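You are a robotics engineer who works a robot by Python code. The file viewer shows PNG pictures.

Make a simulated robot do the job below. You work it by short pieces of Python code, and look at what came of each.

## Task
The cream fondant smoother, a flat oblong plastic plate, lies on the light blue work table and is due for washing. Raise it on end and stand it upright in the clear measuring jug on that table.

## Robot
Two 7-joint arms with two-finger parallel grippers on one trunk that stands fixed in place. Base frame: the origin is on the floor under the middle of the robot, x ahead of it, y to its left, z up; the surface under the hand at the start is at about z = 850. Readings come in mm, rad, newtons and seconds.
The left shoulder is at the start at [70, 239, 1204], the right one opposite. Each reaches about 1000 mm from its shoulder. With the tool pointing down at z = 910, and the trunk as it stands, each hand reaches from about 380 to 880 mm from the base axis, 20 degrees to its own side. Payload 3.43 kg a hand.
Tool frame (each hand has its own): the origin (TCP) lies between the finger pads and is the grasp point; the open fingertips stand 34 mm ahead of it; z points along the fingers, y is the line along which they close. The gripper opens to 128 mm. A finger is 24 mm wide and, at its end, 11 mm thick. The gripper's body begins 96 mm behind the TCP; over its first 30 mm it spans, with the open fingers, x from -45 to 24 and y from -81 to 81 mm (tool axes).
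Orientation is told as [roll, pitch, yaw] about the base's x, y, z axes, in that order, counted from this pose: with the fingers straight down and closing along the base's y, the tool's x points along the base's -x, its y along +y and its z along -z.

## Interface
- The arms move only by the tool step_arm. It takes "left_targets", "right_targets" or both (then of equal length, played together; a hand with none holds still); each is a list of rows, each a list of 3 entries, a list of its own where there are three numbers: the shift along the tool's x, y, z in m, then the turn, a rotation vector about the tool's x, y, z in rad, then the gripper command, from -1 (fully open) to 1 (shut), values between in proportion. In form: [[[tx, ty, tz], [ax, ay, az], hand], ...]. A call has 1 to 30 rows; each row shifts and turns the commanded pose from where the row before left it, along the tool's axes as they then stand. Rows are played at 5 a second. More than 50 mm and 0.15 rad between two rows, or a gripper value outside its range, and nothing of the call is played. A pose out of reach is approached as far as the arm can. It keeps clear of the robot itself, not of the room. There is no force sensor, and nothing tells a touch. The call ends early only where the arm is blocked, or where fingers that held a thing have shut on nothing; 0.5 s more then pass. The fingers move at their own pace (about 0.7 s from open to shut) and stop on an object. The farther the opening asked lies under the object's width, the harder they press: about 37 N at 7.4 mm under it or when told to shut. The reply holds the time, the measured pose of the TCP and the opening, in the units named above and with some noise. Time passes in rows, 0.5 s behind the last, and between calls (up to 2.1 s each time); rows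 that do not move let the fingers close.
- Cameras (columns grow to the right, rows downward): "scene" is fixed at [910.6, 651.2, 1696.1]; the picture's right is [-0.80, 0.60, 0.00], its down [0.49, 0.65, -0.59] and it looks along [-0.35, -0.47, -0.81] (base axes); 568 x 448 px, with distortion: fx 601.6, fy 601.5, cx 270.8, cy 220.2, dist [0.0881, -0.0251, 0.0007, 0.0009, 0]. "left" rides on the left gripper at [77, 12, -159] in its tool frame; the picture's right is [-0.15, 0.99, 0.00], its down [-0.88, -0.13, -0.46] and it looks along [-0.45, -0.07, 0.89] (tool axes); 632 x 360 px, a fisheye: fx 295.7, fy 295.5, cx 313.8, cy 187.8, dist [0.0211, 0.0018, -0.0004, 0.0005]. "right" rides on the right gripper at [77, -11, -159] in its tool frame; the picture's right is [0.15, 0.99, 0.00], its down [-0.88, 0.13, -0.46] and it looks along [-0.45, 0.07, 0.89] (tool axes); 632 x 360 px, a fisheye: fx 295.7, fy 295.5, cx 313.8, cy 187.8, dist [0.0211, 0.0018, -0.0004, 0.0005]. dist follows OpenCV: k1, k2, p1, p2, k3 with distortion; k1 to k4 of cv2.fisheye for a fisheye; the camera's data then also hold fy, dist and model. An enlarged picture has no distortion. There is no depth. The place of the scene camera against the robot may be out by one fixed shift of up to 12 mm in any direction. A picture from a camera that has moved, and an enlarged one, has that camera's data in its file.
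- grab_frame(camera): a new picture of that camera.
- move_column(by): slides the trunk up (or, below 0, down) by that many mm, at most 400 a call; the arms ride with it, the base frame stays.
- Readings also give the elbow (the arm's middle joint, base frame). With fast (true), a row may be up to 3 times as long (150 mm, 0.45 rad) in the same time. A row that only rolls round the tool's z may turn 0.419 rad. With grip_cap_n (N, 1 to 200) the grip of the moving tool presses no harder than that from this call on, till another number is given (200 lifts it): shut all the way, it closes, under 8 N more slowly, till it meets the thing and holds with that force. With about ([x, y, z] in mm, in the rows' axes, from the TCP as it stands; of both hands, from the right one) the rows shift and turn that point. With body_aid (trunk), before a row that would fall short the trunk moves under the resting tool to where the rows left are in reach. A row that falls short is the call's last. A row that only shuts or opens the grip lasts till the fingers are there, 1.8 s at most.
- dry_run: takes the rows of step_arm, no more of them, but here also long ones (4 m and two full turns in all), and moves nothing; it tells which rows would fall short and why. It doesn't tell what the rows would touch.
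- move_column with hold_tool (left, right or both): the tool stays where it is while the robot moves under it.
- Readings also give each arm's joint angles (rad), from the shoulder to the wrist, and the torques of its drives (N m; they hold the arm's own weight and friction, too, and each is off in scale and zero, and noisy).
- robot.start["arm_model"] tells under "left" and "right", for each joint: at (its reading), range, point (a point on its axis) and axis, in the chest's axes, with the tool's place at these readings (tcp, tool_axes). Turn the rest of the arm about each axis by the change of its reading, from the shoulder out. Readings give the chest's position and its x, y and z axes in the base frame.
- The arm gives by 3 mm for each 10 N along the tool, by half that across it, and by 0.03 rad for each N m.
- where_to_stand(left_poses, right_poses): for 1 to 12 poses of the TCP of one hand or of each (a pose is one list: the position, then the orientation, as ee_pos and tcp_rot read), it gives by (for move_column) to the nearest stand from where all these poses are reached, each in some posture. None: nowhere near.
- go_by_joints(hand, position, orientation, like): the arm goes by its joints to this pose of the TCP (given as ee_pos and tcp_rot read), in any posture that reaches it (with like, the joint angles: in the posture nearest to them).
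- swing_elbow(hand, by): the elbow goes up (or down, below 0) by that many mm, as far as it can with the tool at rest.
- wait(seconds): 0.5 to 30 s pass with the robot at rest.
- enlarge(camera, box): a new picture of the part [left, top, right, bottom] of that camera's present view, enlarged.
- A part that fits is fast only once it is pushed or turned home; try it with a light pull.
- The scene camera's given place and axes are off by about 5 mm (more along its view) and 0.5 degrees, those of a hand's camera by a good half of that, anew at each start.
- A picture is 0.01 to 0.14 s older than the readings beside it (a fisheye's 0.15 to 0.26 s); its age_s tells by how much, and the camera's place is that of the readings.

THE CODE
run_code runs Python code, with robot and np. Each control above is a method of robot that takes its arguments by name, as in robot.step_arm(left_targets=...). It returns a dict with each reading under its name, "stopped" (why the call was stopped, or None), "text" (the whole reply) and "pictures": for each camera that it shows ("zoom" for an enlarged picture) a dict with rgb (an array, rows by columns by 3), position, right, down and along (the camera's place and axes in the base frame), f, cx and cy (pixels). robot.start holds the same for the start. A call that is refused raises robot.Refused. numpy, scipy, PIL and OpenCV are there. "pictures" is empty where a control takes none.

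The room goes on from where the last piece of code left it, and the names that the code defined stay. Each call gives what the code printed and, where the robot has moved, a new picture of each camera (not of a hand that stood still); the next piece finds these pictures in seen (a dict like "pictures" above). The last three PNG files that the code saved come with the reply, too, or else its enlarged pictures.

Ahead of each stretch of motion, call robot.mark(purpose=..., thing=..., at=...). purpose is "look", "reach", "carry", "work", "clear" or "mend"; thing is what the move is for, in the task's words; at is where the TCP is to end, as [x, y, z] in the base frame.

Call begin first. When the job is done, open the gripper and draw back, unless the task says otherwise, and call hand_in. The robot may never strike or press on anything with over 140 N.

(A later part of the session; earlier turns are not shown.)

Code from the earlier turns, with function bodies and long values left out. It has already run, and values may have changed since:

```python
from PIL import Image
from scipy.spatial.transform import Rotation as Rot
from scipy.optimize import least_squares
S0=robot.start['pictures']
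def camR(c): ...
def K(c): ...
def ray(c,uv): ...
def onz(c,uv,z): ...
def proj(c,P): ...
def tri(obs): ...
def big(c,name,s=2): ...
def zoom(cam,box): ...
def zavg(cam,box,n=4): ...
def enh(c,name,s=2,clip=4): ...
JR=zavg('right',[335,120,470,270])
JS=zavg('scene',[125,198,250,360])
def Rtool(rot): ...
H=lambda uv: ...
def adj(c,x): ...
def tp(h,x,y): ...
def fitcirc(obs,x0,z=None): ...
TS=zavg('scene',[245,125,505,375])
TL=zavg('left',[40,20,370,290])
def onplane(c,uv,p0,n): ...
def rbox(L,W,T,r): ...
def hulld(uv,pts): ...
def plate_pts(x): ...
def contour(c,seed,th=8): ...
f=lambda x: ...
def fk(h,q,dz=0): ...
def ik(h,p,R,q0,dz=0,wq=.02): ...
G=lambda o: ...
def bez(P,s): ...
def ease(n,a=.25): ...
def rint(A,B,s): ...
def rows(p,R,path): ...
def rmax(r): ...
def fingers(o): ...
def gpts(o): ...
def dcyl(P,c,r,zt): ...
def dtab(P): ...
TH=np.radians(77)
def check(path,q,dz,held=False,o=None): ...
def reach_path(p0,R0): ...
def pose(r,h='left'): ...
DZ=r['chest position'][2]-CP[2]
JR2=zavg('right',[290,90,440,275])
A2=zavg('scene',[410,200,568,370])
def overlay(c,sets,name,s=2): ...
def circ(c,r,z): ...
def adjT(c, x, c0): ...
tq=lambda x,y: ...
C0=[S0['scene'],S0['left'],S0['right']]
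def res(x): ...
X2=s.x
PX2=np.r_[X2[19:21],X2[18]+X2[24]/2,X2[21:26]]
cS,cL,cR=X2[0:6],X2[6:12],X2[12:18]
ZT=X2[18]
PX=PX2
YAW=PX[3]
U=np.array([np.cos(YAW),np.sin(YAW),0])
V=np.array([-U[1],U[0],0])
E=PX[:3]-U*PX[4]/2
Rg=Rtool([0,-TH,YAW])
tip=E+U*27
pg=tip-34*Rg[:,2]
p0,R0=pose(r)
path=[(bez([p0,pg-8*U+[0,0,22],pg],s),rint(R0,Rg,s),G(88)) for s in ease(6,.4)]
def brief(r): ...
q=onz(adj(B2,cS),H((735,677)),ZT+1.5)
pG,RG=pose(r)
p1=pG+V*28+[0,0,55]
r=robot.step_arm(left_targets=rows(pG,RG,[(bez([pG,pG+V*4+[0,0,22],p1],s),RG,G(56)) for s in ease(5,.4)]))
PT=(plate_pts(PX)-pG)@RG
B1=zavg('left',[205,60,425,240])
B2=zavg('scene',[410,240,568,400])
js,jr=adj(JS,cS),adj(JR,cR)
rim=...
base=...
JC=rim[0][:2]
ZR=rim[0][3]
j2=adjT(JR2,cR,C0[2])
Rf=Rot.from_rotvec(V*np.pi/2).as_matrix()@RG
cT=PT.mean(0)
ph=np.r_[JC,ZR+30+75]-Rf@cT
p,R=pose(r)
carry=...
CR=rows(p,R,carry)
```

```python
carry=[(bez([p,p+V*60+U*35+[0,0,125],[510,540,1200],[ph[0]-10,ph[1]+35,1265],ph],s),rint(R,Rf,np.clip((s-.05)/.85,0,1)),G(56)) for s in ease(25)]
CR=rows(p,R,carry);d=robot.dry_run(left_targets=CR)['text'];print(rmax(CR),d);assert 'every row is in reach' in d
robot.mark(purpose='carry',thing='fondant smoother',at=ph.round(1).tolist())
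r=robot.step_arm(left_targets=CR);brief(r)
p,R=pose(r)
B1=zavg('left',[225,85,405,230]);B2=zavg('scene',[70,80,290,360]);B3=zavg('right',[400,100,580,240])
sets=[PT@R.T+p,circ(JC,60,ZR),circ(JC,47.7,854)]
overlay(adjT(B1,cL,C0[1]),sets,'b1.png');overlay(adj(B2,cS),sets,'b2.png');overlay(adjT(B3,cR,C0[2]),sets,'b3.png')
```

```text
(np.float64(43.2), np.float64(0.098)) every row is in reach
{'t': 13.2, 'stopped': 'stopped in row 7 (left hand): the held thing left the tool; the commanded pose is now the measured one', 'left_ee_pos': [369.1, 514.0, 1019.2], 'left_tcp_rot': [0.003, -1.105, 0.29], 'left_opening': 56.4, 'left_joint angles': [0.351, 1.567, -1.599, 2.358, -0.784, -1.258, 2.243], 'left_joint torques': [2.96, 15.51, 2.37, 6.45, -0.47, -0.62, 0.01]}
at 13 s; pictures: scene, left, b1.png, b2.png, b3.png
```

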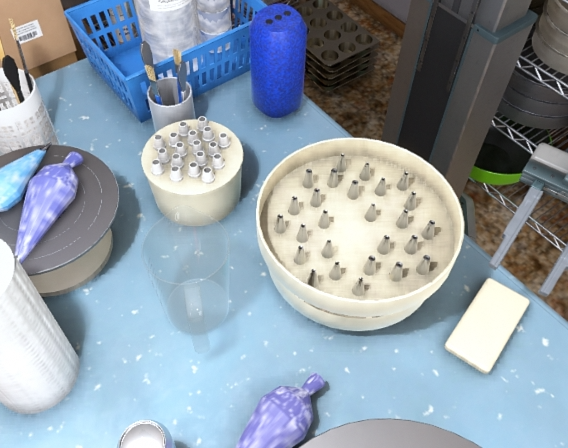

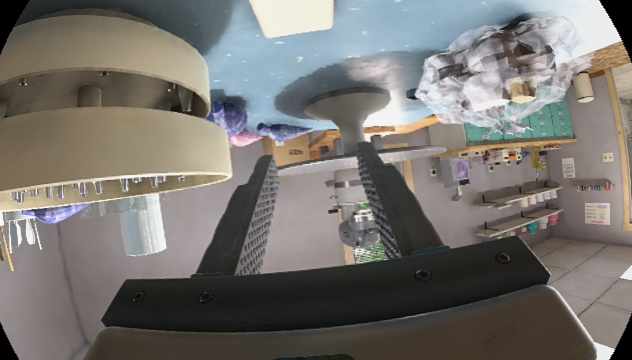

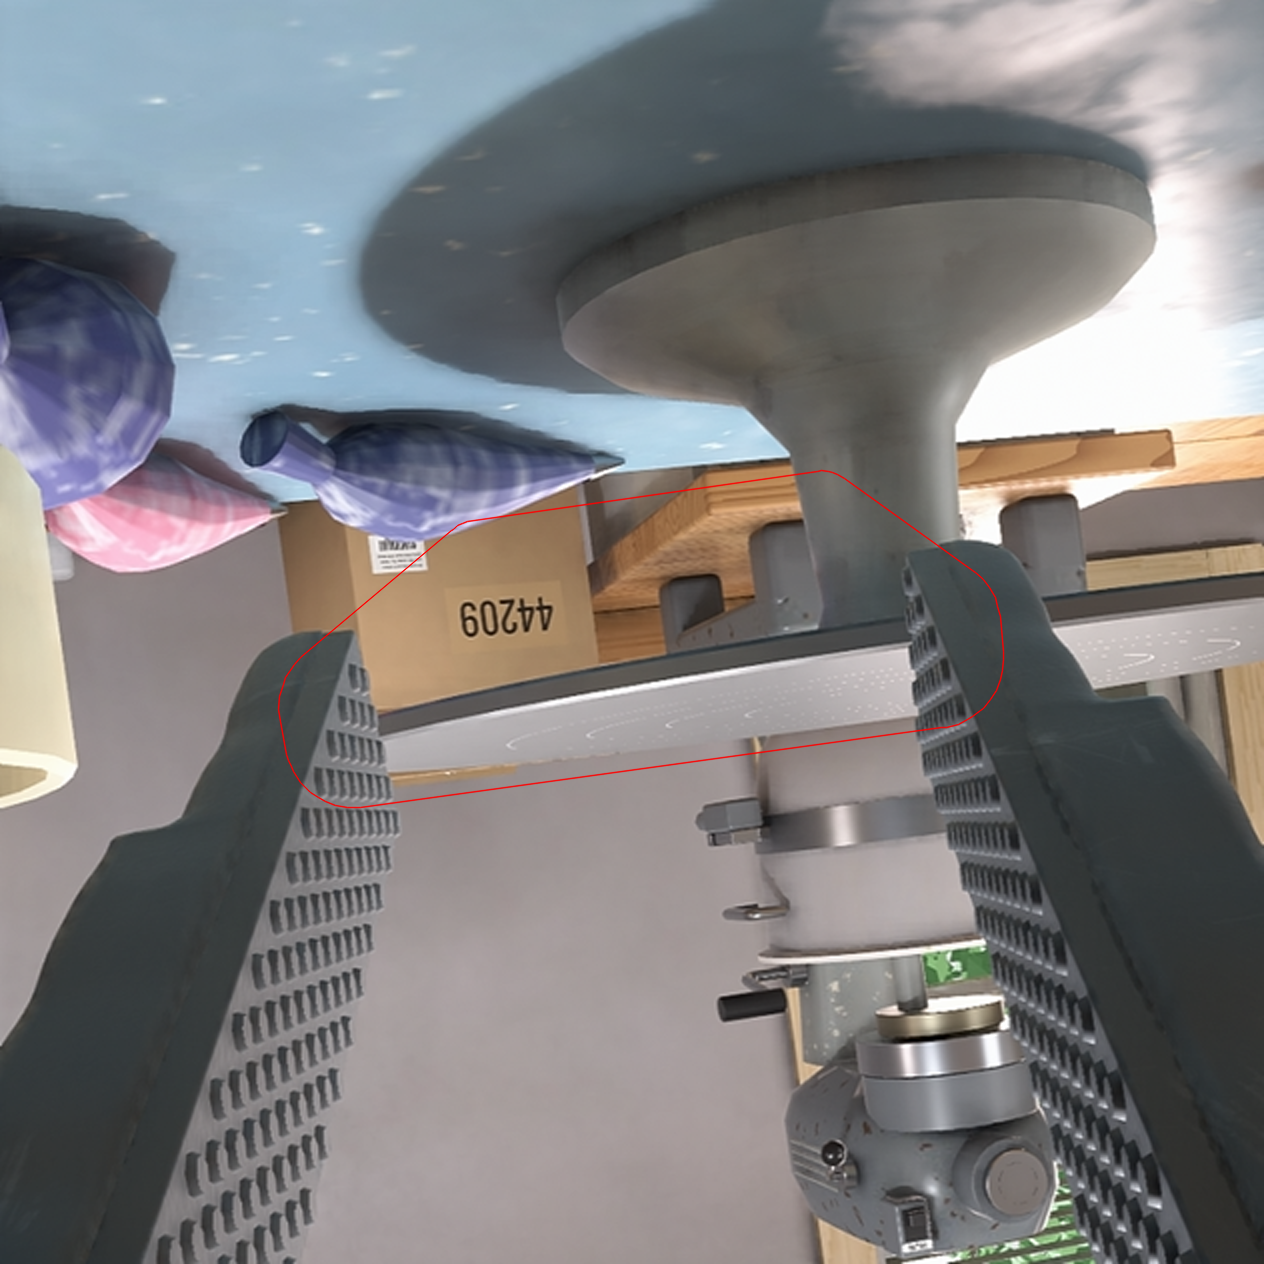

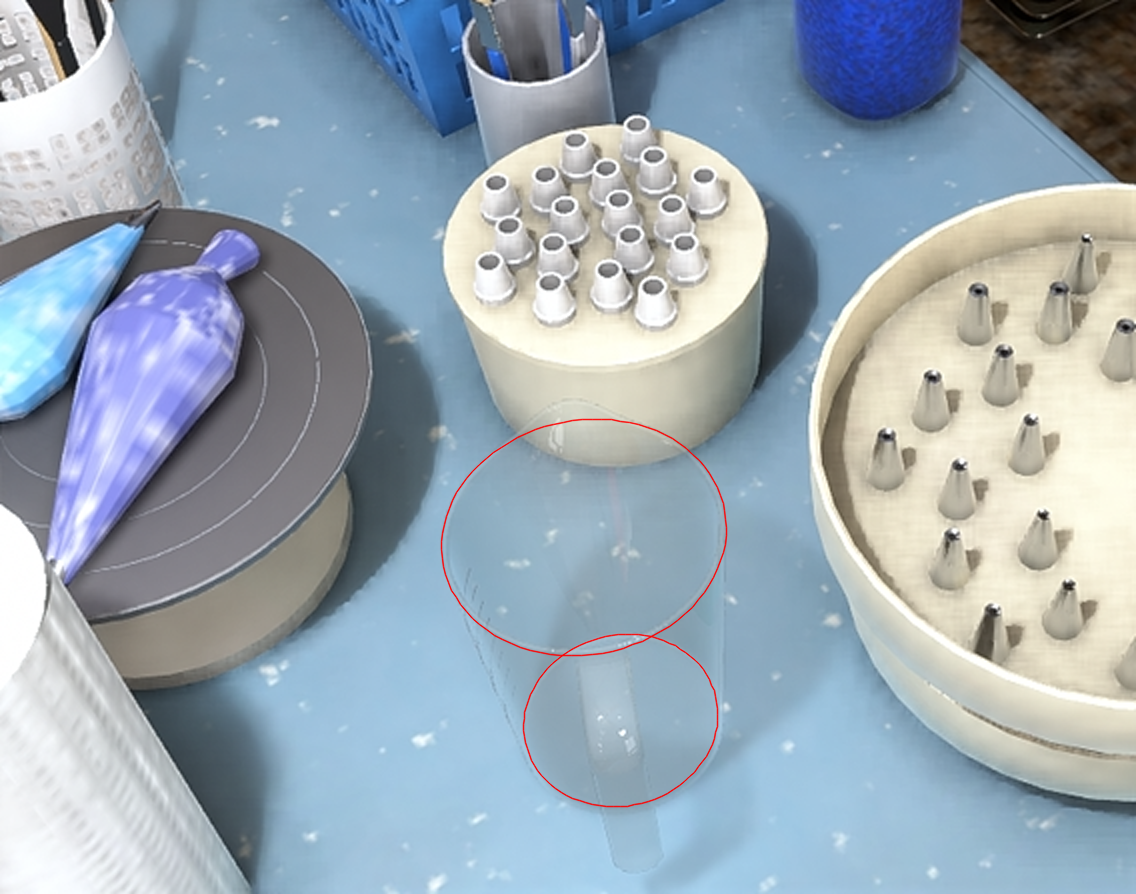

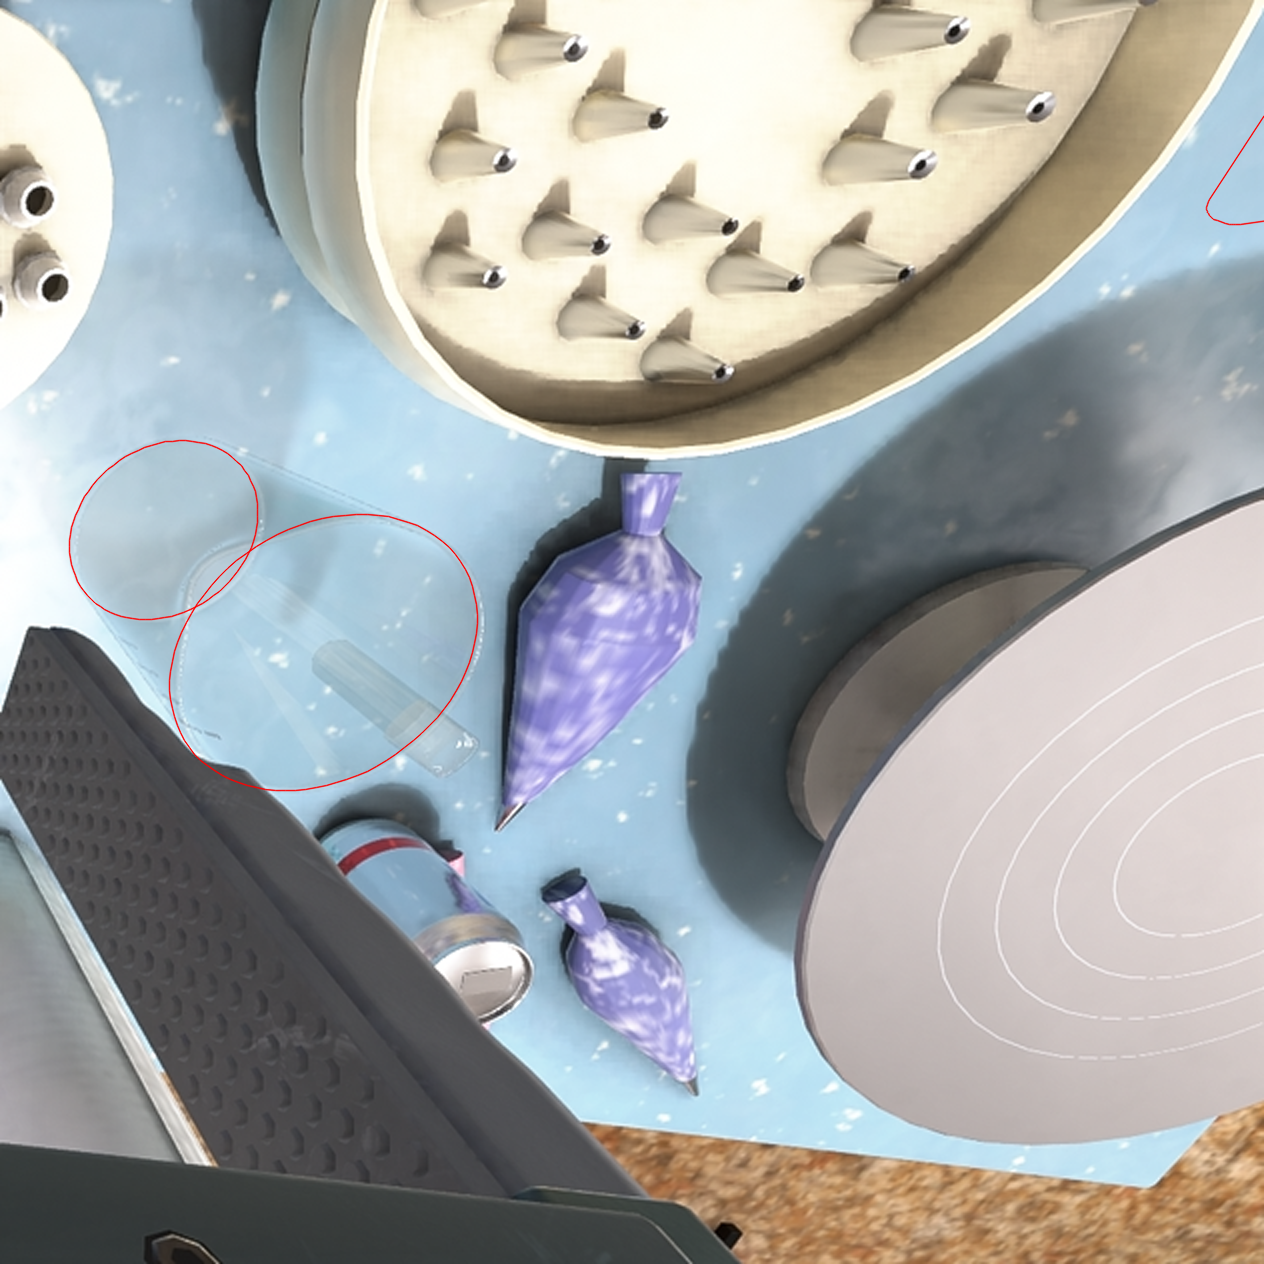

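```python
PS=zavg('scene',[432,265,545,385]); PL=zavg('left',[215,0,370,70])
ps=adj(PS,cS);pl=adjT(PL,cL,C0[1]);seed=onz(adj(S0['scene'],cS),(488,325),ZT+16);print(seed)
ct=contour(ps,seed)[::4]
f=lambda x:hulld(proj(ps,plate_pts(np.r_[x[:2],PX2[2],x[2],PX2[4:]])),ct)+1
s=least_squares(f,[seed[0],seed[1],.29],loss='soft_l1',x_scale=[1,1,.01]);PX=np.r_[s.x[:2],PX2[2],s.x[2],PX2[4:]];print(PX,np.median(np.abs(s.fun)))
overlay(ps,[plate_pts(PX)],'b1.png');overlay(pl,[plate_pts(PX)],'b2.png')
TS2=zavg('scene',[245,125,505,375]);Image.fromarray(np.hstack([TS2['rgb'],np.clip(np.abs(TS2['rgb'].astype(int)-TS['rgb'])*3,0,255).astype(np.uint8)])).save('diff.png')
tl=adj(TL,cL);a2=adj(A2,cS)
print('edge',onz(tl,H((1263,197)),ZT),onz(tl,H((900,260)),ZT),onz(a2,H((1000,530)),ZT),'seam',onz(tl,H((1263,222)),ZT),onz(a2,H((1000,553)),ZT))
```

```text
[394.31  522.554 866.335]
[387.897 519.137 858.526   0.275 149.422  69.903  16.382   6.529] 0.3769623592599203
edge [279.387 573.642 850.335] [278.416 416.917 850.335] [284.157 543.292 850.335] seam [287.883 573.215 850.335] [290.477 548.287 850.335]
at 13 s; pictures: b1.png, b2.png, diff.png
```

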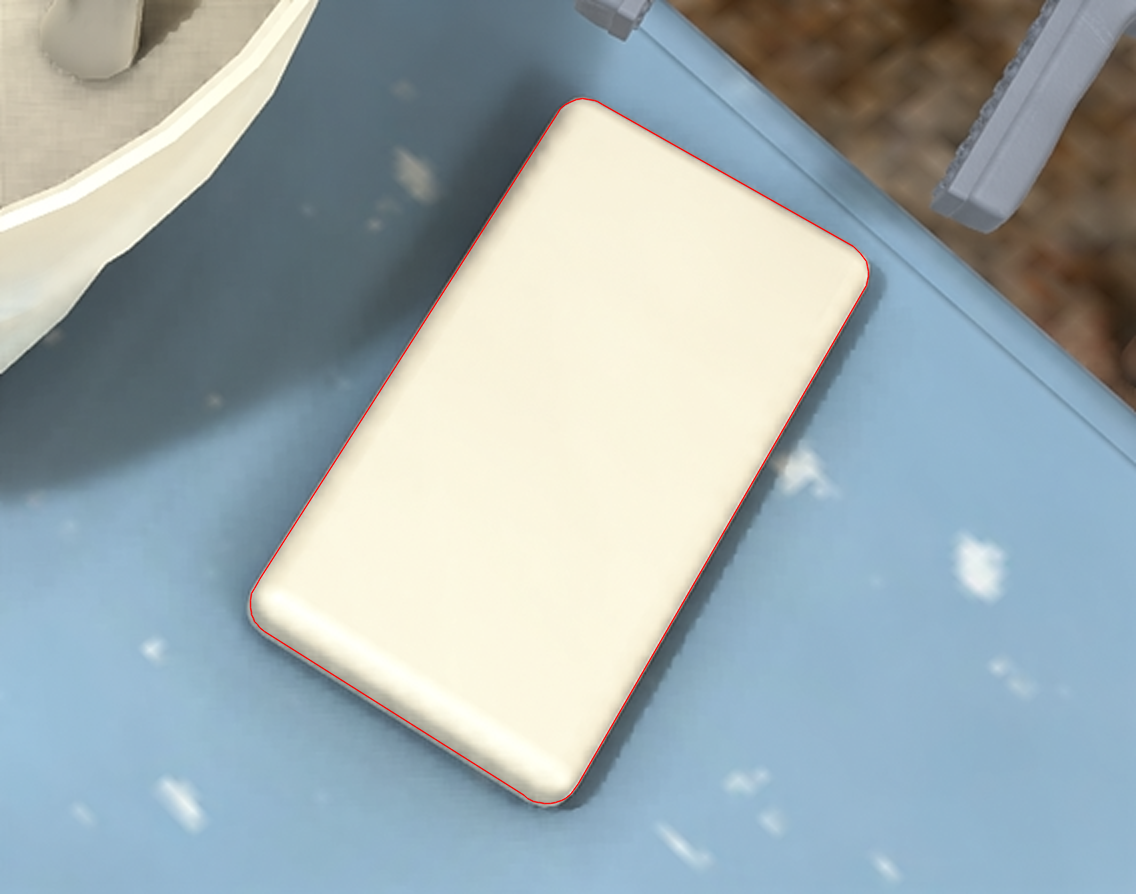

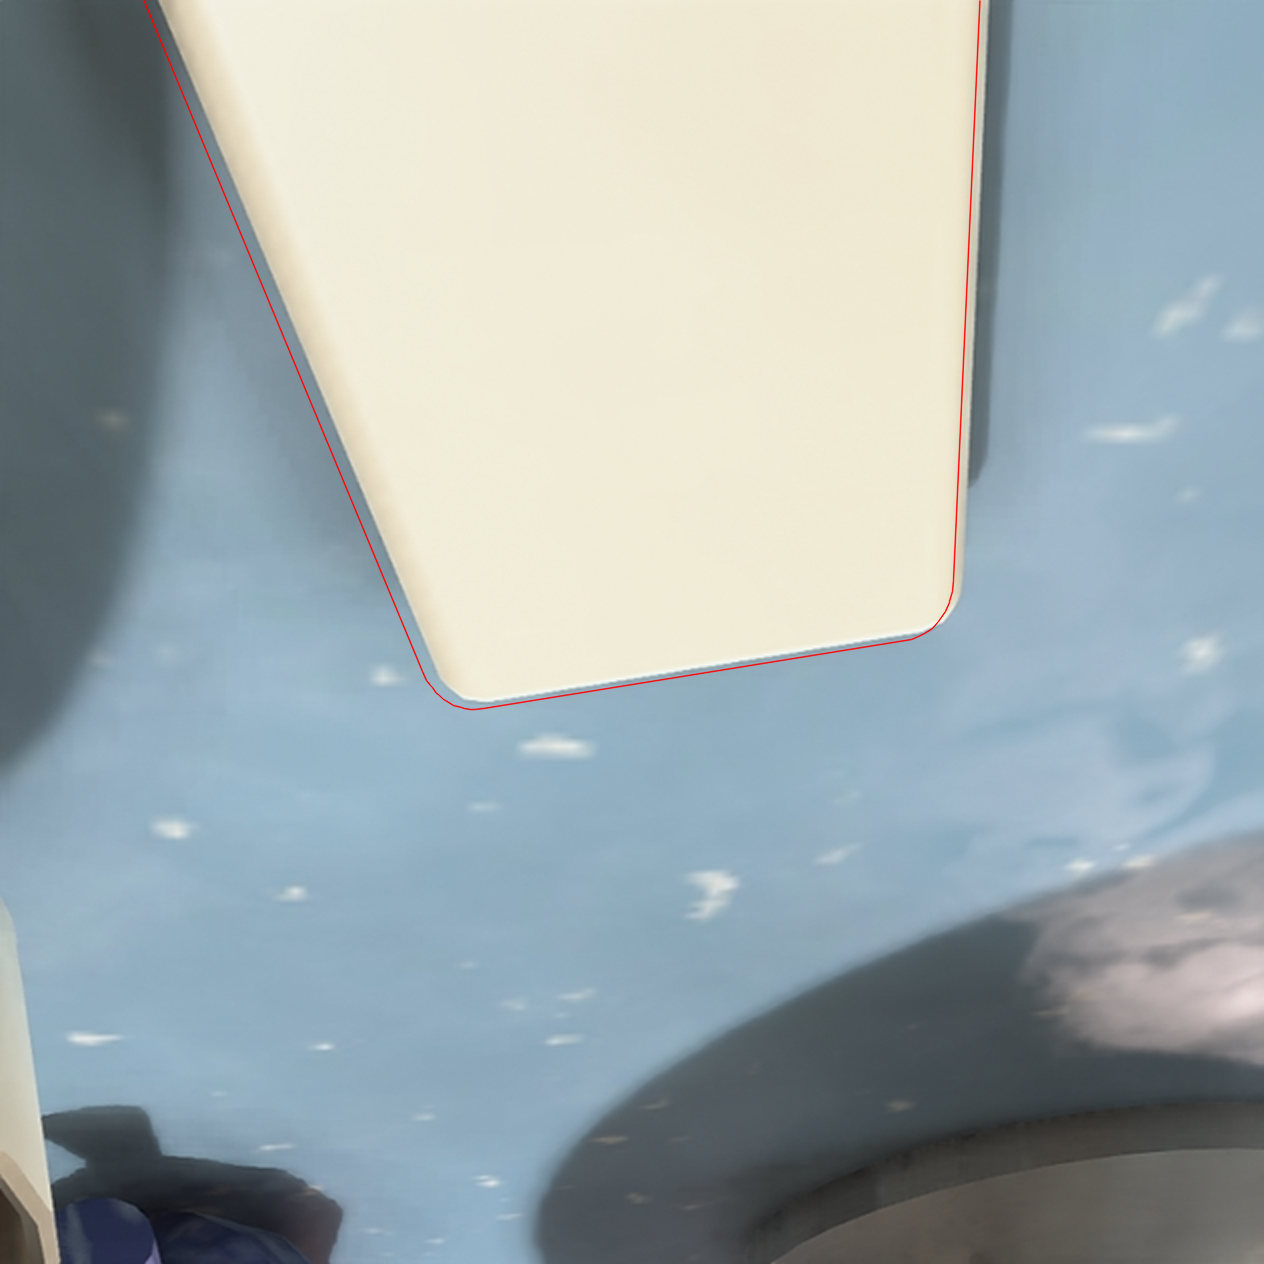

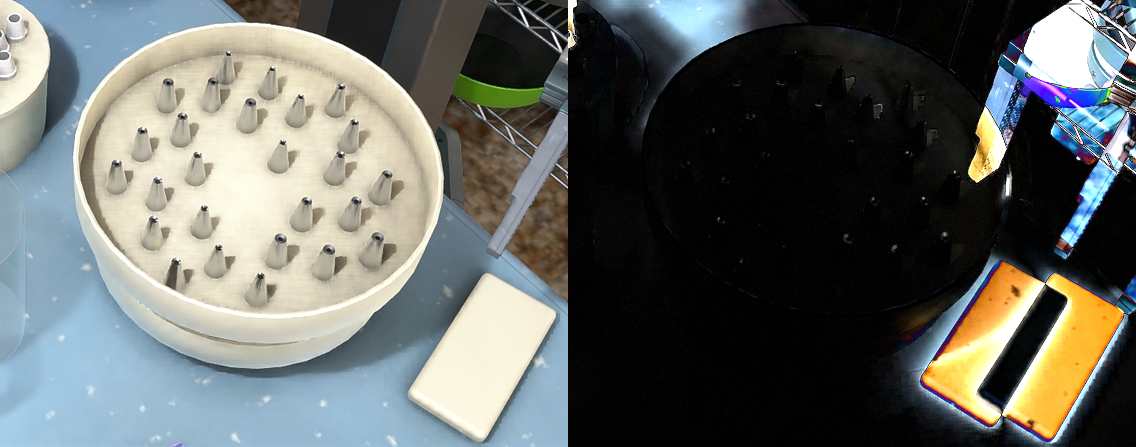

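```python
PX[:2]+=[-.5,1.0]
YAW=PX[3];U=np.array([np.cos(YAW),np.sin(YAW),0]);V=np.array([-U[1],U[0],0]);E=PX[:3]-U*PX[4]/2
TH=np.radians(75);Rg=Rtool([0,-TH,YAW]);tip=E+U*33;tip[2]=ZT+2+12*np.sin(TH);pg=tip-34*Rg[:,2]
p,R=pose(r)
back=[(bez([p,[325,508,975],pg-22*U+[0,0,50],pg],s),rint(R,Rg,min(1,s*1.2)),G(56+36*min(1,.15+s*2.5))) for s in ease(11,.35)]
Y2=0.08;U2=np.array([np.cos(Y2),np.sin(Y2),0]);V2=np.array([-U2[1],U2[0],0]);E2=np.array([231.,492,E[2]])
Dq=Rot.from_euler('z',Y2-YAW).as_matrix();pd=E2+Dq@(pg-E);Rd=Dq@Rg
drag=[(pg+s*(pd-pg),rint(Rg,Rd,s),G(63)) for s in ease(8,.35)]
Rp=np.c_[V2,[0,0,1],U2];pp=E2+U2*(38-34)+[0,0,.7]
def roll_path(pd,Rd,pp,Rp): return [(pd+s*(pp-pd),rint(Rd,Rp,s),G(np.interp(s,[0,.55,1],[104,104,44]))) for s in ease(14,.2)]
roll=roll_path(pd,Rd,pp,Rp)
Rf=Rot.from_rotvec(V2*np.pi/2).as_matrix()@Rp;ph=np.r_[JC,ZR+30+146]
def carry_path(p,R,ph,Rf,n=28): return [(bez([p,p+[25,25,170],[470,590,1170],[ph[0]-10,ph[1]+35,1265],ph],s),rint(R,Rf,np.clip((s-.08)/.82,0,1)),G(0)) for s in ease(n)]
carry=carry_path(pp,Rp,ph,Rf)
q=np.array(r['left_joint angles'])
for nm,pa in (('back',back),('drag',drag),('roll',roll)):
    print(nm);q=check(pa,q,DZ)
for P_,R_,g in [(pd,Rd,G(104))]+roll:
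    L=(fingers((1-g)*64)@R_.T+P_-(E2+U2*74.7))@np.c_[U2,V2,[0,0,1]];print(round(np.linalg.norm(np.maximum(np.abs(L)-PX[4:7]/2,0),axis=1).min(),1),end=' ')
PLT=np.array([[x,y,z] for x in(-35,0,35) for y in(-8,8) for z in np.linspace(-4,146,9)])
print('carry');q=check(carry[1::2],q,DZ,True)
print(rmax(rows(pd,Rd,roll)),rmax(rows(pp,Rp,carry)))
print(robot.dry_run(left_targets=rows(p,R,back[2::4]+drag[3::4]+roll[1::2]+carry[1::2]+[(ph-[0,0,195],Rf,1)]))['text'])
```

```text
back
[ 367.  514. 1017.] tray 39 tab 141 jug 333 [ 0.35  1.56 -1.6   2.35 -0.78 -1.26  2.25] 0.0 [  82.  668. 1369.]
[ 360.  513. 1009.] tray 38 tab 134 jug 336 [ 0.33  1.55 -1.62  2.34 -0.83 -1.29  2.27] 0.0 [  84.  668. 1361.]
[349. 511. 997.] tray 36 tab 122 jug 340 [ 0.3   1.51 -1.64  2.31 -0.89 -1.34  2.3 ] 0.0 [  86.  666. 1348.]
[335. 507. 979.] tray 34 tab 104 jug 345 [ 0.26  1.46 -1.67  2.26 -0.97 -1.4   2.33] 0.0 [  88.  663. 1326.]
[323. 504. 959.] tray 36 tab 85 jug 351 [ 0.22  1.41 -1.7   2.19 -1.03 -1.46  2.37] 0.0 [  90.  657. 1302.]
[314. 501. 938.] tray 40 tab 65 jug 357 [ 0.19  1.35 -1.71  2.12 -1.08 -1.51  2.4 ] 0.0 [  91.  651. 1277.]
[309. 499. 917.] tray 41 tab 45 jug 360 [ 0.17  1.29 -1.72  2.04 -1.12 -1.54  2.43] 0.0 [  92.  643. 1253.]
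[309. 498. 897.] tray 41 tab 27 jug 360 [ 0.16  1.24 -1.72  1.96 -1.14 -1.56  2.46] 0.0 [  94.  634. 1233.]
[312. 499. 884.] tray 39 tab 13 jug 358 [ 0.16  1.21 -1.72  1.92 -1.14 -1.56  2.48] 0.0 [  95.  630. 1223.]
[315. 500. 875.] tray 38 tab 5 jug 356 [ 0.16  1.2  -1.71  1.89 -1.14 -1.55  2.49] 0.0 [  97.  627. 1217.]
[316. 500. 873.] tray 38 tab 2 jug 355 [ 0.16  1.19 -1.71  1.88 -1.13 -1.54  2.49] 0.0 [  97.  626. 1215.]
drag
[313. 500. 873.] tray 52 tab 2 jug 368 [ 0.16  1.19 -1.72  1.88 -1.14 -1.55  2.49] 0.0 [  96.  626. 1216.]
[304. 499. 873.] tray 57 tab 2 jug 375 [ 0.15  1.2  -1.73  1.88 -1.17 -1.55  2.5 ] 0.0 [  93.  627. 1217.]
[290. 497. 873.] tray 66 tab 2 jug 387 [ 0.13  1.2  -1.75  1.87 -1.22 -1.56  2.52] 0.0 [  89.  629. 1220.]
[273. 496. 873.] tray 76 tab 2 jug 400 [ 0.11  1.21 -1.77  1.86 -1.27 -1.57  2.54] 0.0 [  84.  630. 1222.]
[257. 494. 873.] tray 88 tab 2 jug 414 [ 0.09  1.22 -1.79  1.84 -1.32 -1.58  2.56] 0.0 [  79.  631. 1223.]
[243. 493. 873.] tray 98 tab 2 jug 427 [ 0.07  1.22 -1.81  1.83 -1.36 -1.59  2.57] 0.0 [  75.  631. 1225.]
[234. 492. 873.] tray 105 tab 10 jug 434 [ 0.06  1.22 -1.82  1.82 -1.38 -1.59  2.58] 0.0 [  73.  631. 1225.]
[231. 492. 873.] tray 108 tab 13 jug 437 [ 0.05  1.22 -1.82  1.81 -1.39 -1.6   2.58] 0.0 [  72.  631. 1225.]
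roll
[231. 492. 873.] tray 95 tab 11 jug 427 [ 0.05  1.22 -1.82  1.81 -1.39 -1.6   2.56] 0.0 [  72.  631. 1224.]
[231. 492. 872.] tray 96 tab 11 jug 427 [ 0.05  1.21 -1.82  1.81 -1.39 -1.62  2.48] 0.0 [  72.  629. 1221.]
[232. 492. 871.] tray 96 tab 9 jug 428 [ 0.05  1.19 -1.82  1.79 -1.38 -1.64  2.35] 0.0 [  72.  627. 1215.]
[232. 492. 870.] tray 98 tab 7 jug 429 [ 0.05  1.18 -1.82  1.78 -1.38 -1.67  2.22] 0.0 [  72.  623. 1208.]
[232. 492. 868.] tray 99 tab 7 jug 430 [ 0.05  1.16 -1.82  1.76 -1.38 -1.69  2.08] 0.0 [  72.  620. 1202.]
[233. 492. 867.] tray 101 tab 8 jug 432 [ 0.04  1.14 -1.82  1.73 -1.39 -1.72  1.95] 0.0 [  72.  617. 1196.]
[233. 492. 866.] tray 104 tab 8 jug 434 [ 0.04  1.13 -1.82  1.71 -1.39 -1.74  1.81] 0.0 [  72.  614. 1190.]
[233. 492. 865.] tray 108 tab 8 jug 438 [ 0.04  1.11 -1.82  1.68 -1.4  -1.76  1.68] 0.0 [  72.  610. 1184.]
[234. 492. 864.] tray 113 tab 8 jug 442 [ 0.04  1.1  -1.83  1.65 -1.41 -1.78  1.56] 0.0 [  73.  607. 1179.]
[234. 492. 862.] tray 118 tab 8 jug 445 [ 0.05  1.09 -1.83  1.63 -1.43 -1.8   1.43] 0.0 [  73.  604. 1175.]
[234. 492. 861.] tray 121 tab 8 jug 448 [ 0.05  1.07 -1.83  1.6  -1.44 -1.82  1.3 ] 0.0 [  73.  602. 1170.]
[235. 492. 860.] tray 124 tab 7 jug 450 [ 0.05  1.06 -1.84  1.57 -1.46 -1.83  1.19] 0.0 [  74.  600. 1167.]
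[235. 492. 859.] tray 126 tab 7 jug 451 [ 0.05  1.06 -1.84  1.56 -1.46 -1.83  1.12] 0.0 [  74.  598. 1165.]
[235. 492. 859.] tray 126 tab 7 jug 452 [ 0.05  1.06 -1.84  1.55 -1.47 -1.83  1.1 ] 0.0 [  74.  598. 1165.]
17.0 16.6 15.3 13.4 13.2 12.7 14.6 16.3 18.2 18.8 18.6 17.2 15.1 13.6 13.1 carry
[237. 494. 868.] tray 39 tab 6 jug 348 [ 0.06  1.08 -1.84  1.58 -1.47 -1.83  1.09] 0.0 [  75.  603. 1173.]
[244. 498. 896.] tray 39 tab -1 jug 345 [ 0.07  1.14 -1.84  1.68 -1.49 -1.82  1.06] 0.0 [  78.  617. 1197.]
[263. 506. 940.] tray 38 tab 41 jug 334 [ 0.13  1.29 -1.84  1.88 -1.47 -1.7   1.01] 0.0 [  81.  643. 1254.]
[301. 512. 996.] tray 32 tab 93 jug 311 [ 0.21  1.52 -1.78  2.15 -1.34 -1.42  0.93] 0.0 [  76.  666. 1347.]
[ 353.  508. 1050.] tray 22 tab 130 jug 277 [ 0.3   1.71 -1.6   2.36 -1.03 -1.07  0.78] 0.0 [  62.  669. 1427.]
[ 414.  491. 1099.] tray 16 tab 157 jug 232 [ 0.32  1.79 -1.22  2.47 -0.39 -0.82  0.41] 0.1 [  62.  665. 1465.]
[ 480.  460. 1141.] tray 34 tab 180 jug 179 [ 0.47  1.65 -0.87  2.44  0.52 -0.92 -0.25] 0.1 [  86.  669. 1419.]
[ 547.  417. 1175.] tray 53 tab 198 jug 121 [ 0.83  1.31 -0.82  2.29  0.98 -1.38 -0.58] 0.0 [ 183.  648. 1330.]
[ 609.  366. 1200.] tray 72 tab 212 jug 70 [ 1.08  1.02 -0.88  2.04  1.13 -1.69 -0.65] 0.0 [ 299.  591. 1306.]
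[ 663.  311. 1214.] tray 89 tab 219 jug 51 [ 1.23  0.77 -0.94  1.75  1.2  -1.85 -0.7 ] 0.0 [ 384.  521. 1313.]
[ 702.  264. 1215.] tray 95 tab 219 jug 50 [ 1.32  0.58 -0.99  1.43  1.25 -1.94 -0.77] 0.0 [ 438.  451. 1328.]
[ 719.  238. 1208.] tray 100 tab 211 jug 43 [ 1.35  0.49 -1.01  1.31  1.24 -1.94 -0.79] 0.0 [ 456.  418. 1332.]
[ 725.  227. 1199.] tray 100 tab 202 jug 34 [ 1.34  0.47 -1.02  1.28  1.23 -1.92 -0.8 ] 0.0 [ 459.  408. 1329.]
[ 726.  225. 1195.] tray 99 tab 199 jug 30 [ 1.34  0.46 -1.02  1.28  1.22 -1.92 -0.8 ] 0.0 [ 460.  407. 1327.]
(np.float64(1.3), np.float64(0.142)) (np.float64(43.2), np.float64(0.091))
every row is in reach
at 13 s; pictures: scene
```

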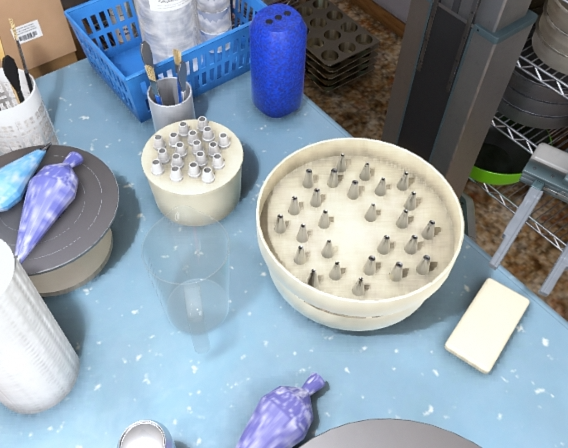

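```python
robot.mark(purpose='mend',thing='fondant smoother',at=pg.round(1).tolist())
r=robot.step_arm(left_targets=rows(p,R,back));brief(r);print(pg)
B2=zavg('scene',[440,240,560,380]);overlay(adj(B2,cS),[plate_pts(PX)],'b2.png')
```

```text
{'t': 15.9, 'stopped': None, 'left_ee_pos': [316.4, 498.0, 871.5], 'left_tcp_rot': [-0.007, -1.312, 0.279], 'left_opening': 92.6, 'left_joint angles': [0.161, 1.187, -1.712, 1.876, -1.14, -1.548, 2.491], 'left_joint torques': [2.34, 14.82, 0.69, 5.43, -0.3, -0.77, 0.1]}
[315.638 499.918 872.726]
at 16 s; pictures: scene, left, b2.png
```

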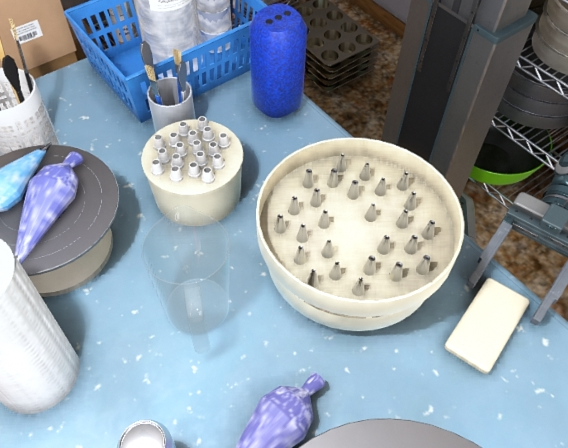

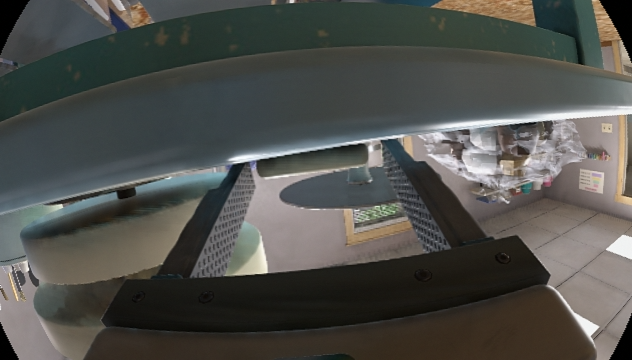

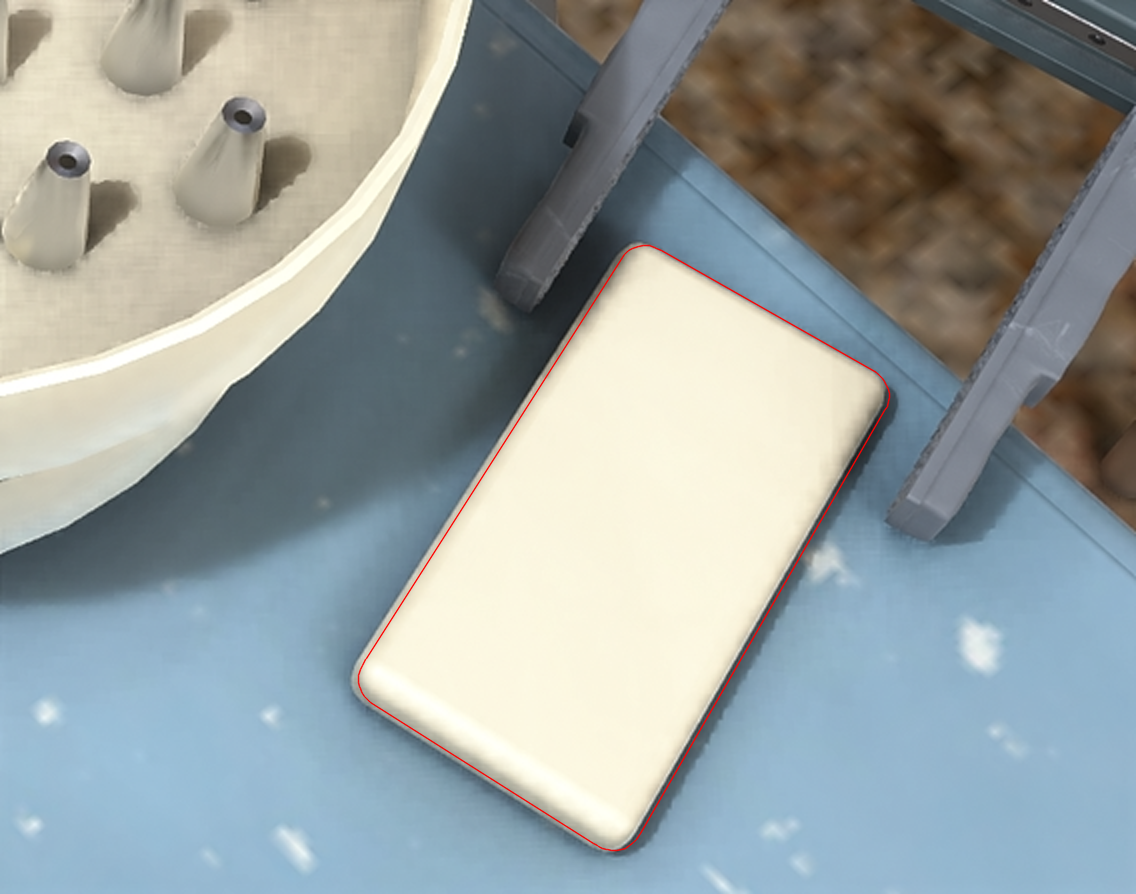

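```python
p,R=pose(r)
E2=np.array([232.,505,E[2]]);pd=E2+Dq@(p-E)+[0,0,.7];Rd=Dq@R
robot.mark(purpose='mend',thing='fondant smoother',at=pd.round(1).tolist())
r=robot.step_arm(left_targets=[[[0,0,0],[0,0,0],G(64.5)]]+rows(p,R,[(p+s*(pd-p),rint(R,Rd,s),G(64.5)) for s in ease(8,.35)]));brief(r);print(pd)
def locate(box,x0):
    c=adj(zavg('scene',box),cS);ct=contour(c,[x0[0]+30,x0[1],ZT+16],th=10)[::4]
    ct=np.array([a for a in ct if onz(c,a,ZT)[0]>292])
    f=lambda x:hulld(proj(c,plate_pts(np.r_[x[:2],PX2[2],x[2],PX2[4:]])),ct)+1
    s=least_squares(f,x0,loss='soft_l1',x_scale=[1,1,.01]);return c,np.r_[s.x[:2],PX2[2],s.x[2],PX2[4:]],np.median(np.abs(s.fun))
c,PX,e=locate([465,225,568,350],[306,511,Y2]);print(PX,e);overlay(c,[plate_pts(PX)],'b2.png')
B1=zavg('left',[205,60,425,240]);overlay(adjT(B1,cL,C0[1]),[plate_pts(PX)],'b1.png')
```

```text
{'t': 18.3, 'stopped': None, 'left_ee_pos': [231.5, 505.0, 872.3], 'left_tcp_rot': [-0.007, -1.309, 0.084], 'left_opening': 69.1, 'left_joint angles': [0.028, 1.23, -1.792, 1.787, -1.401, -1.581, 2.613], 'left_joint torques': [-1.28, 16.03, -1.03, 4.7, -0.28, -0.86, 0.06]}
[232.534 502.984 872.2  ]
[306.279 511.708 858.526   0.067 149.422  69.903  16.382   6.529] 0.2322553749992693
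at 18 s; pictures: scene, left, b2.png, b1.png
```

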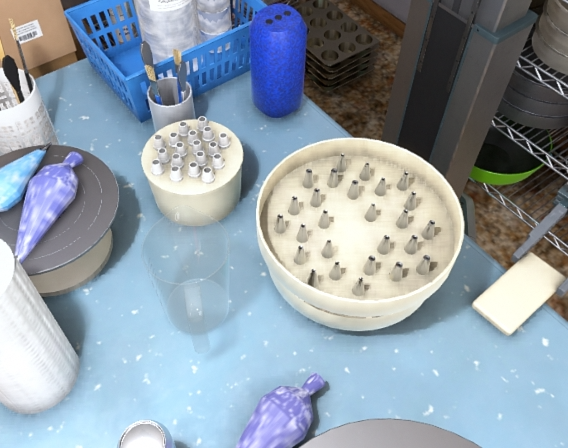

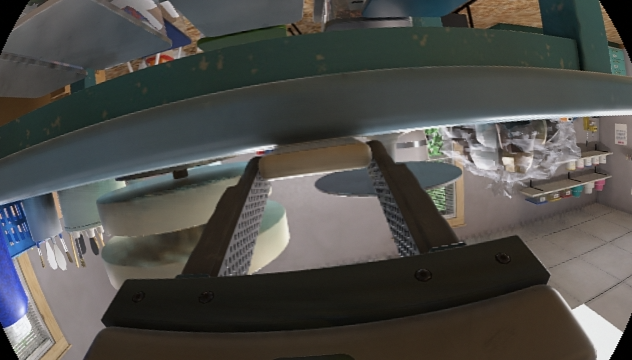

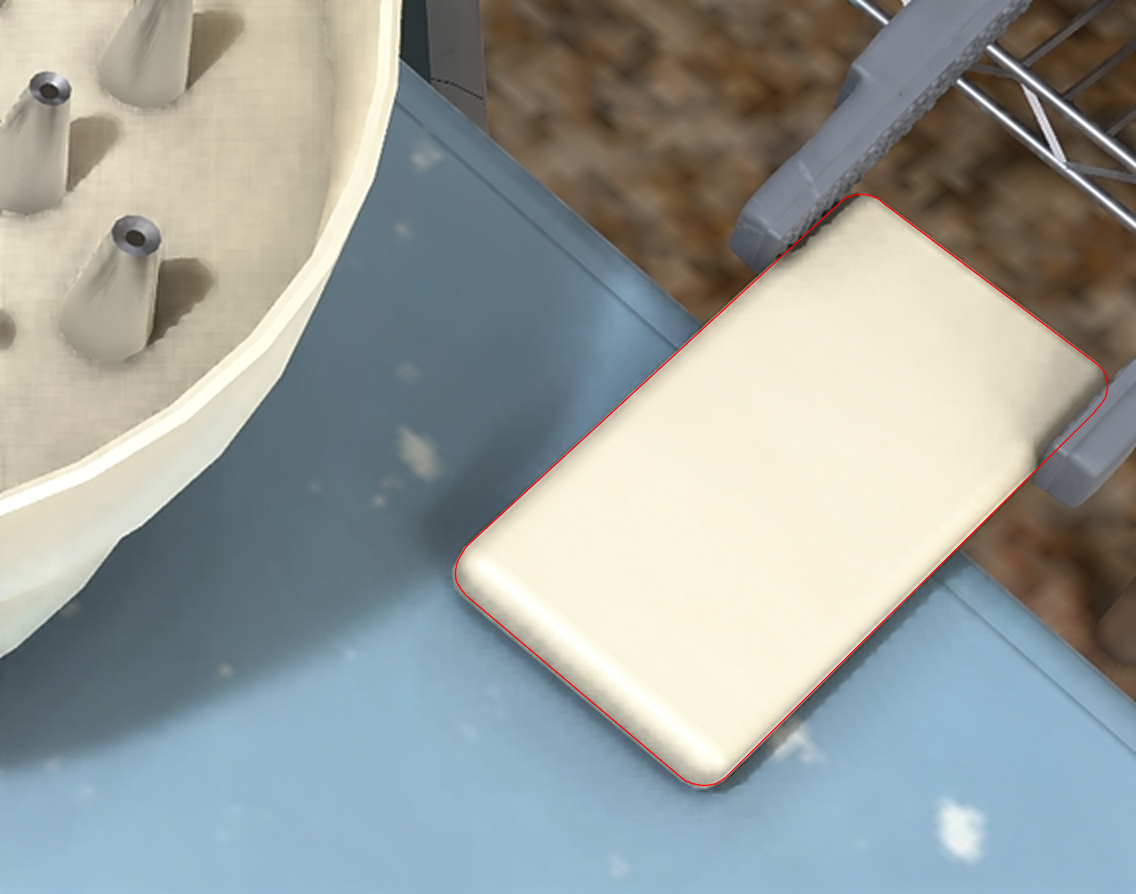

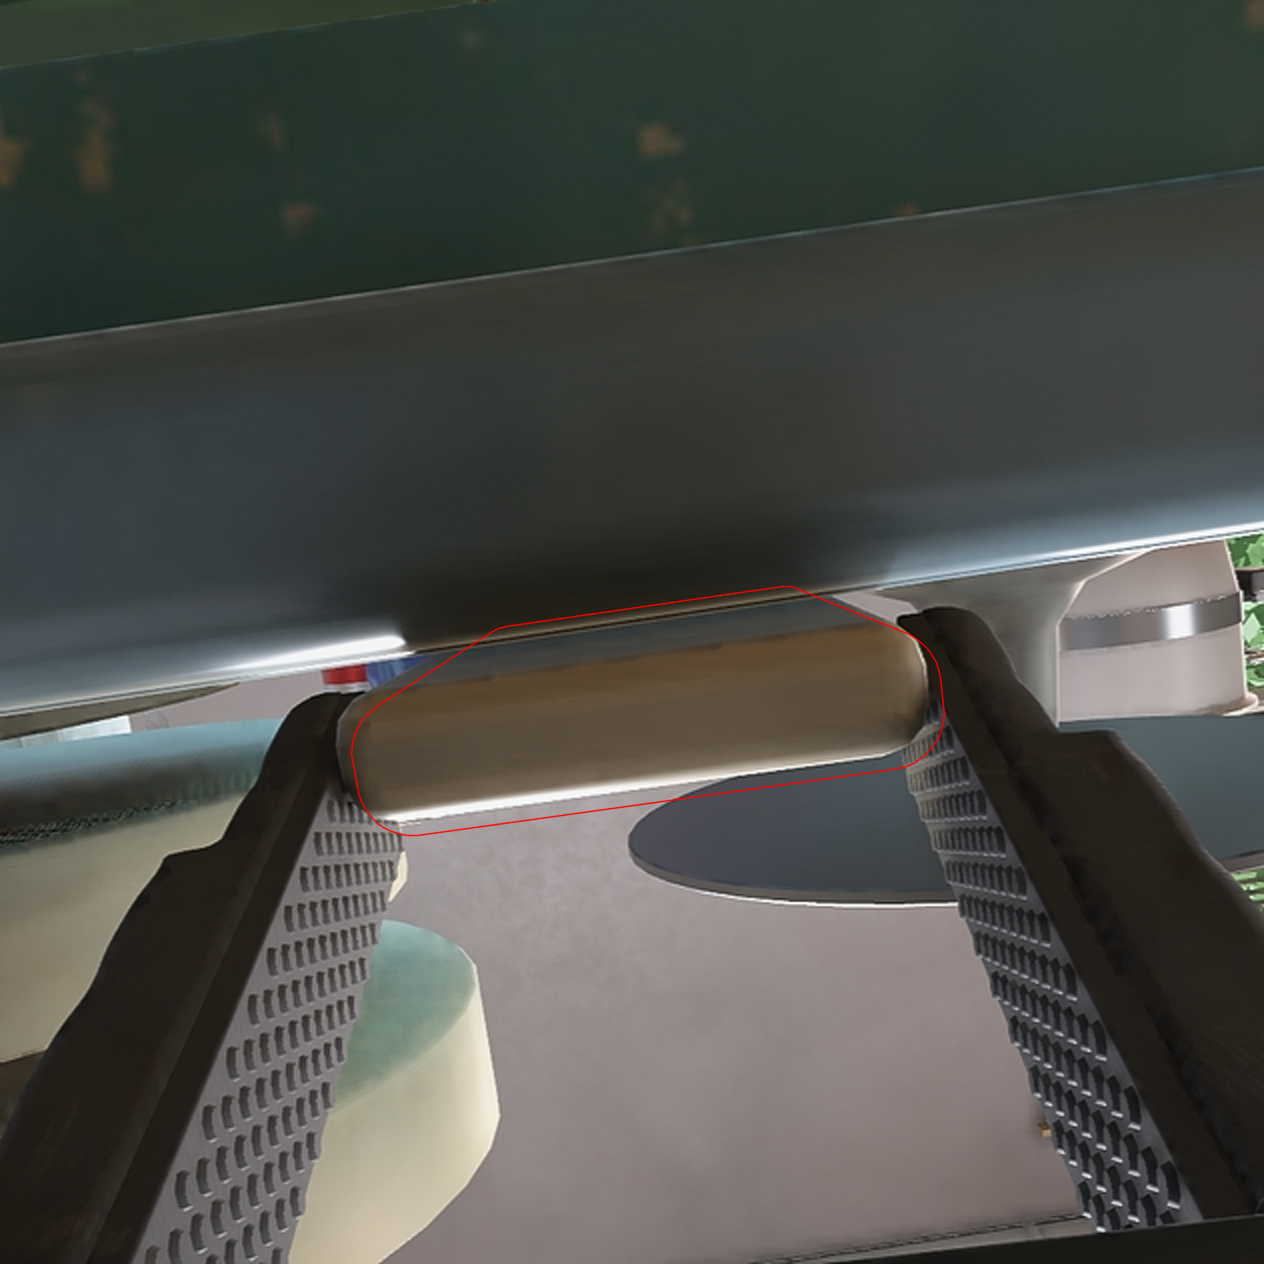

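```python
p,R=pose(r)
Y2=.072;U2=np.array([np.cos(Y2),np.sin(Y2),0]);V2=np.array([-U2[1],U2[0],0]);E2=PX[:3]-U2*74.7+[0,-1,0]
Rp=np.c_[V2,[0,0,1],U2];pp=E2+U2*4;pp[2]=858.2
robot.mark(purpose='mend',thing='fondant smoother',at=pp.round(1).tolist())
RW=[[[0,0,0],[0,0,0],G(104)]]+rows(p,R,roll_path(p,R,pp,Rp));print(rmax(RW))
r=robot.step_arm(left_targets=RW);brief(r);print(pp,pose(r)[1])
c,PX,e=locate([465,225,568,350],[306,511,Y2]);print(PX,e);overlay(c,[plate_pts(PX)],'b2.png')
B1=zavg('left',[205,60,425,260]);overlay(adjT(B1,cL,C0[1]),[plate_pts(PX)],'b1.png')
```

```text
(np.float64(1.3), np.float64(0.142))
{'t': 22.3, 'stopped': None, 'left_ee_pos': [237.1, 507.2, 858.7], 'left_tcp_rot': [1.574, 0.005, -1.497], 'left_opening': 43.1, 'left_joint angles': [0.002, 1.072, -1.768, 1.518, -1.494, -1.799, 1.133], 'left_joint torques': [-0.49, 15.72, -0.73, 4.02, -0.15, -0.92, 0.07]}
[235.763 505.622 858.2  ] [[-0.074 -0.003  0.997]
 [ 0.997 -0.005  0.074]
 [ 0.005  1.     0.003]]
[306.161 511.645 858.526   0.067 149.422  69.903  16.382   6.529] 0.2207557321080671
at 22 s; pictures: scene, left, b2.png, b1.png
```

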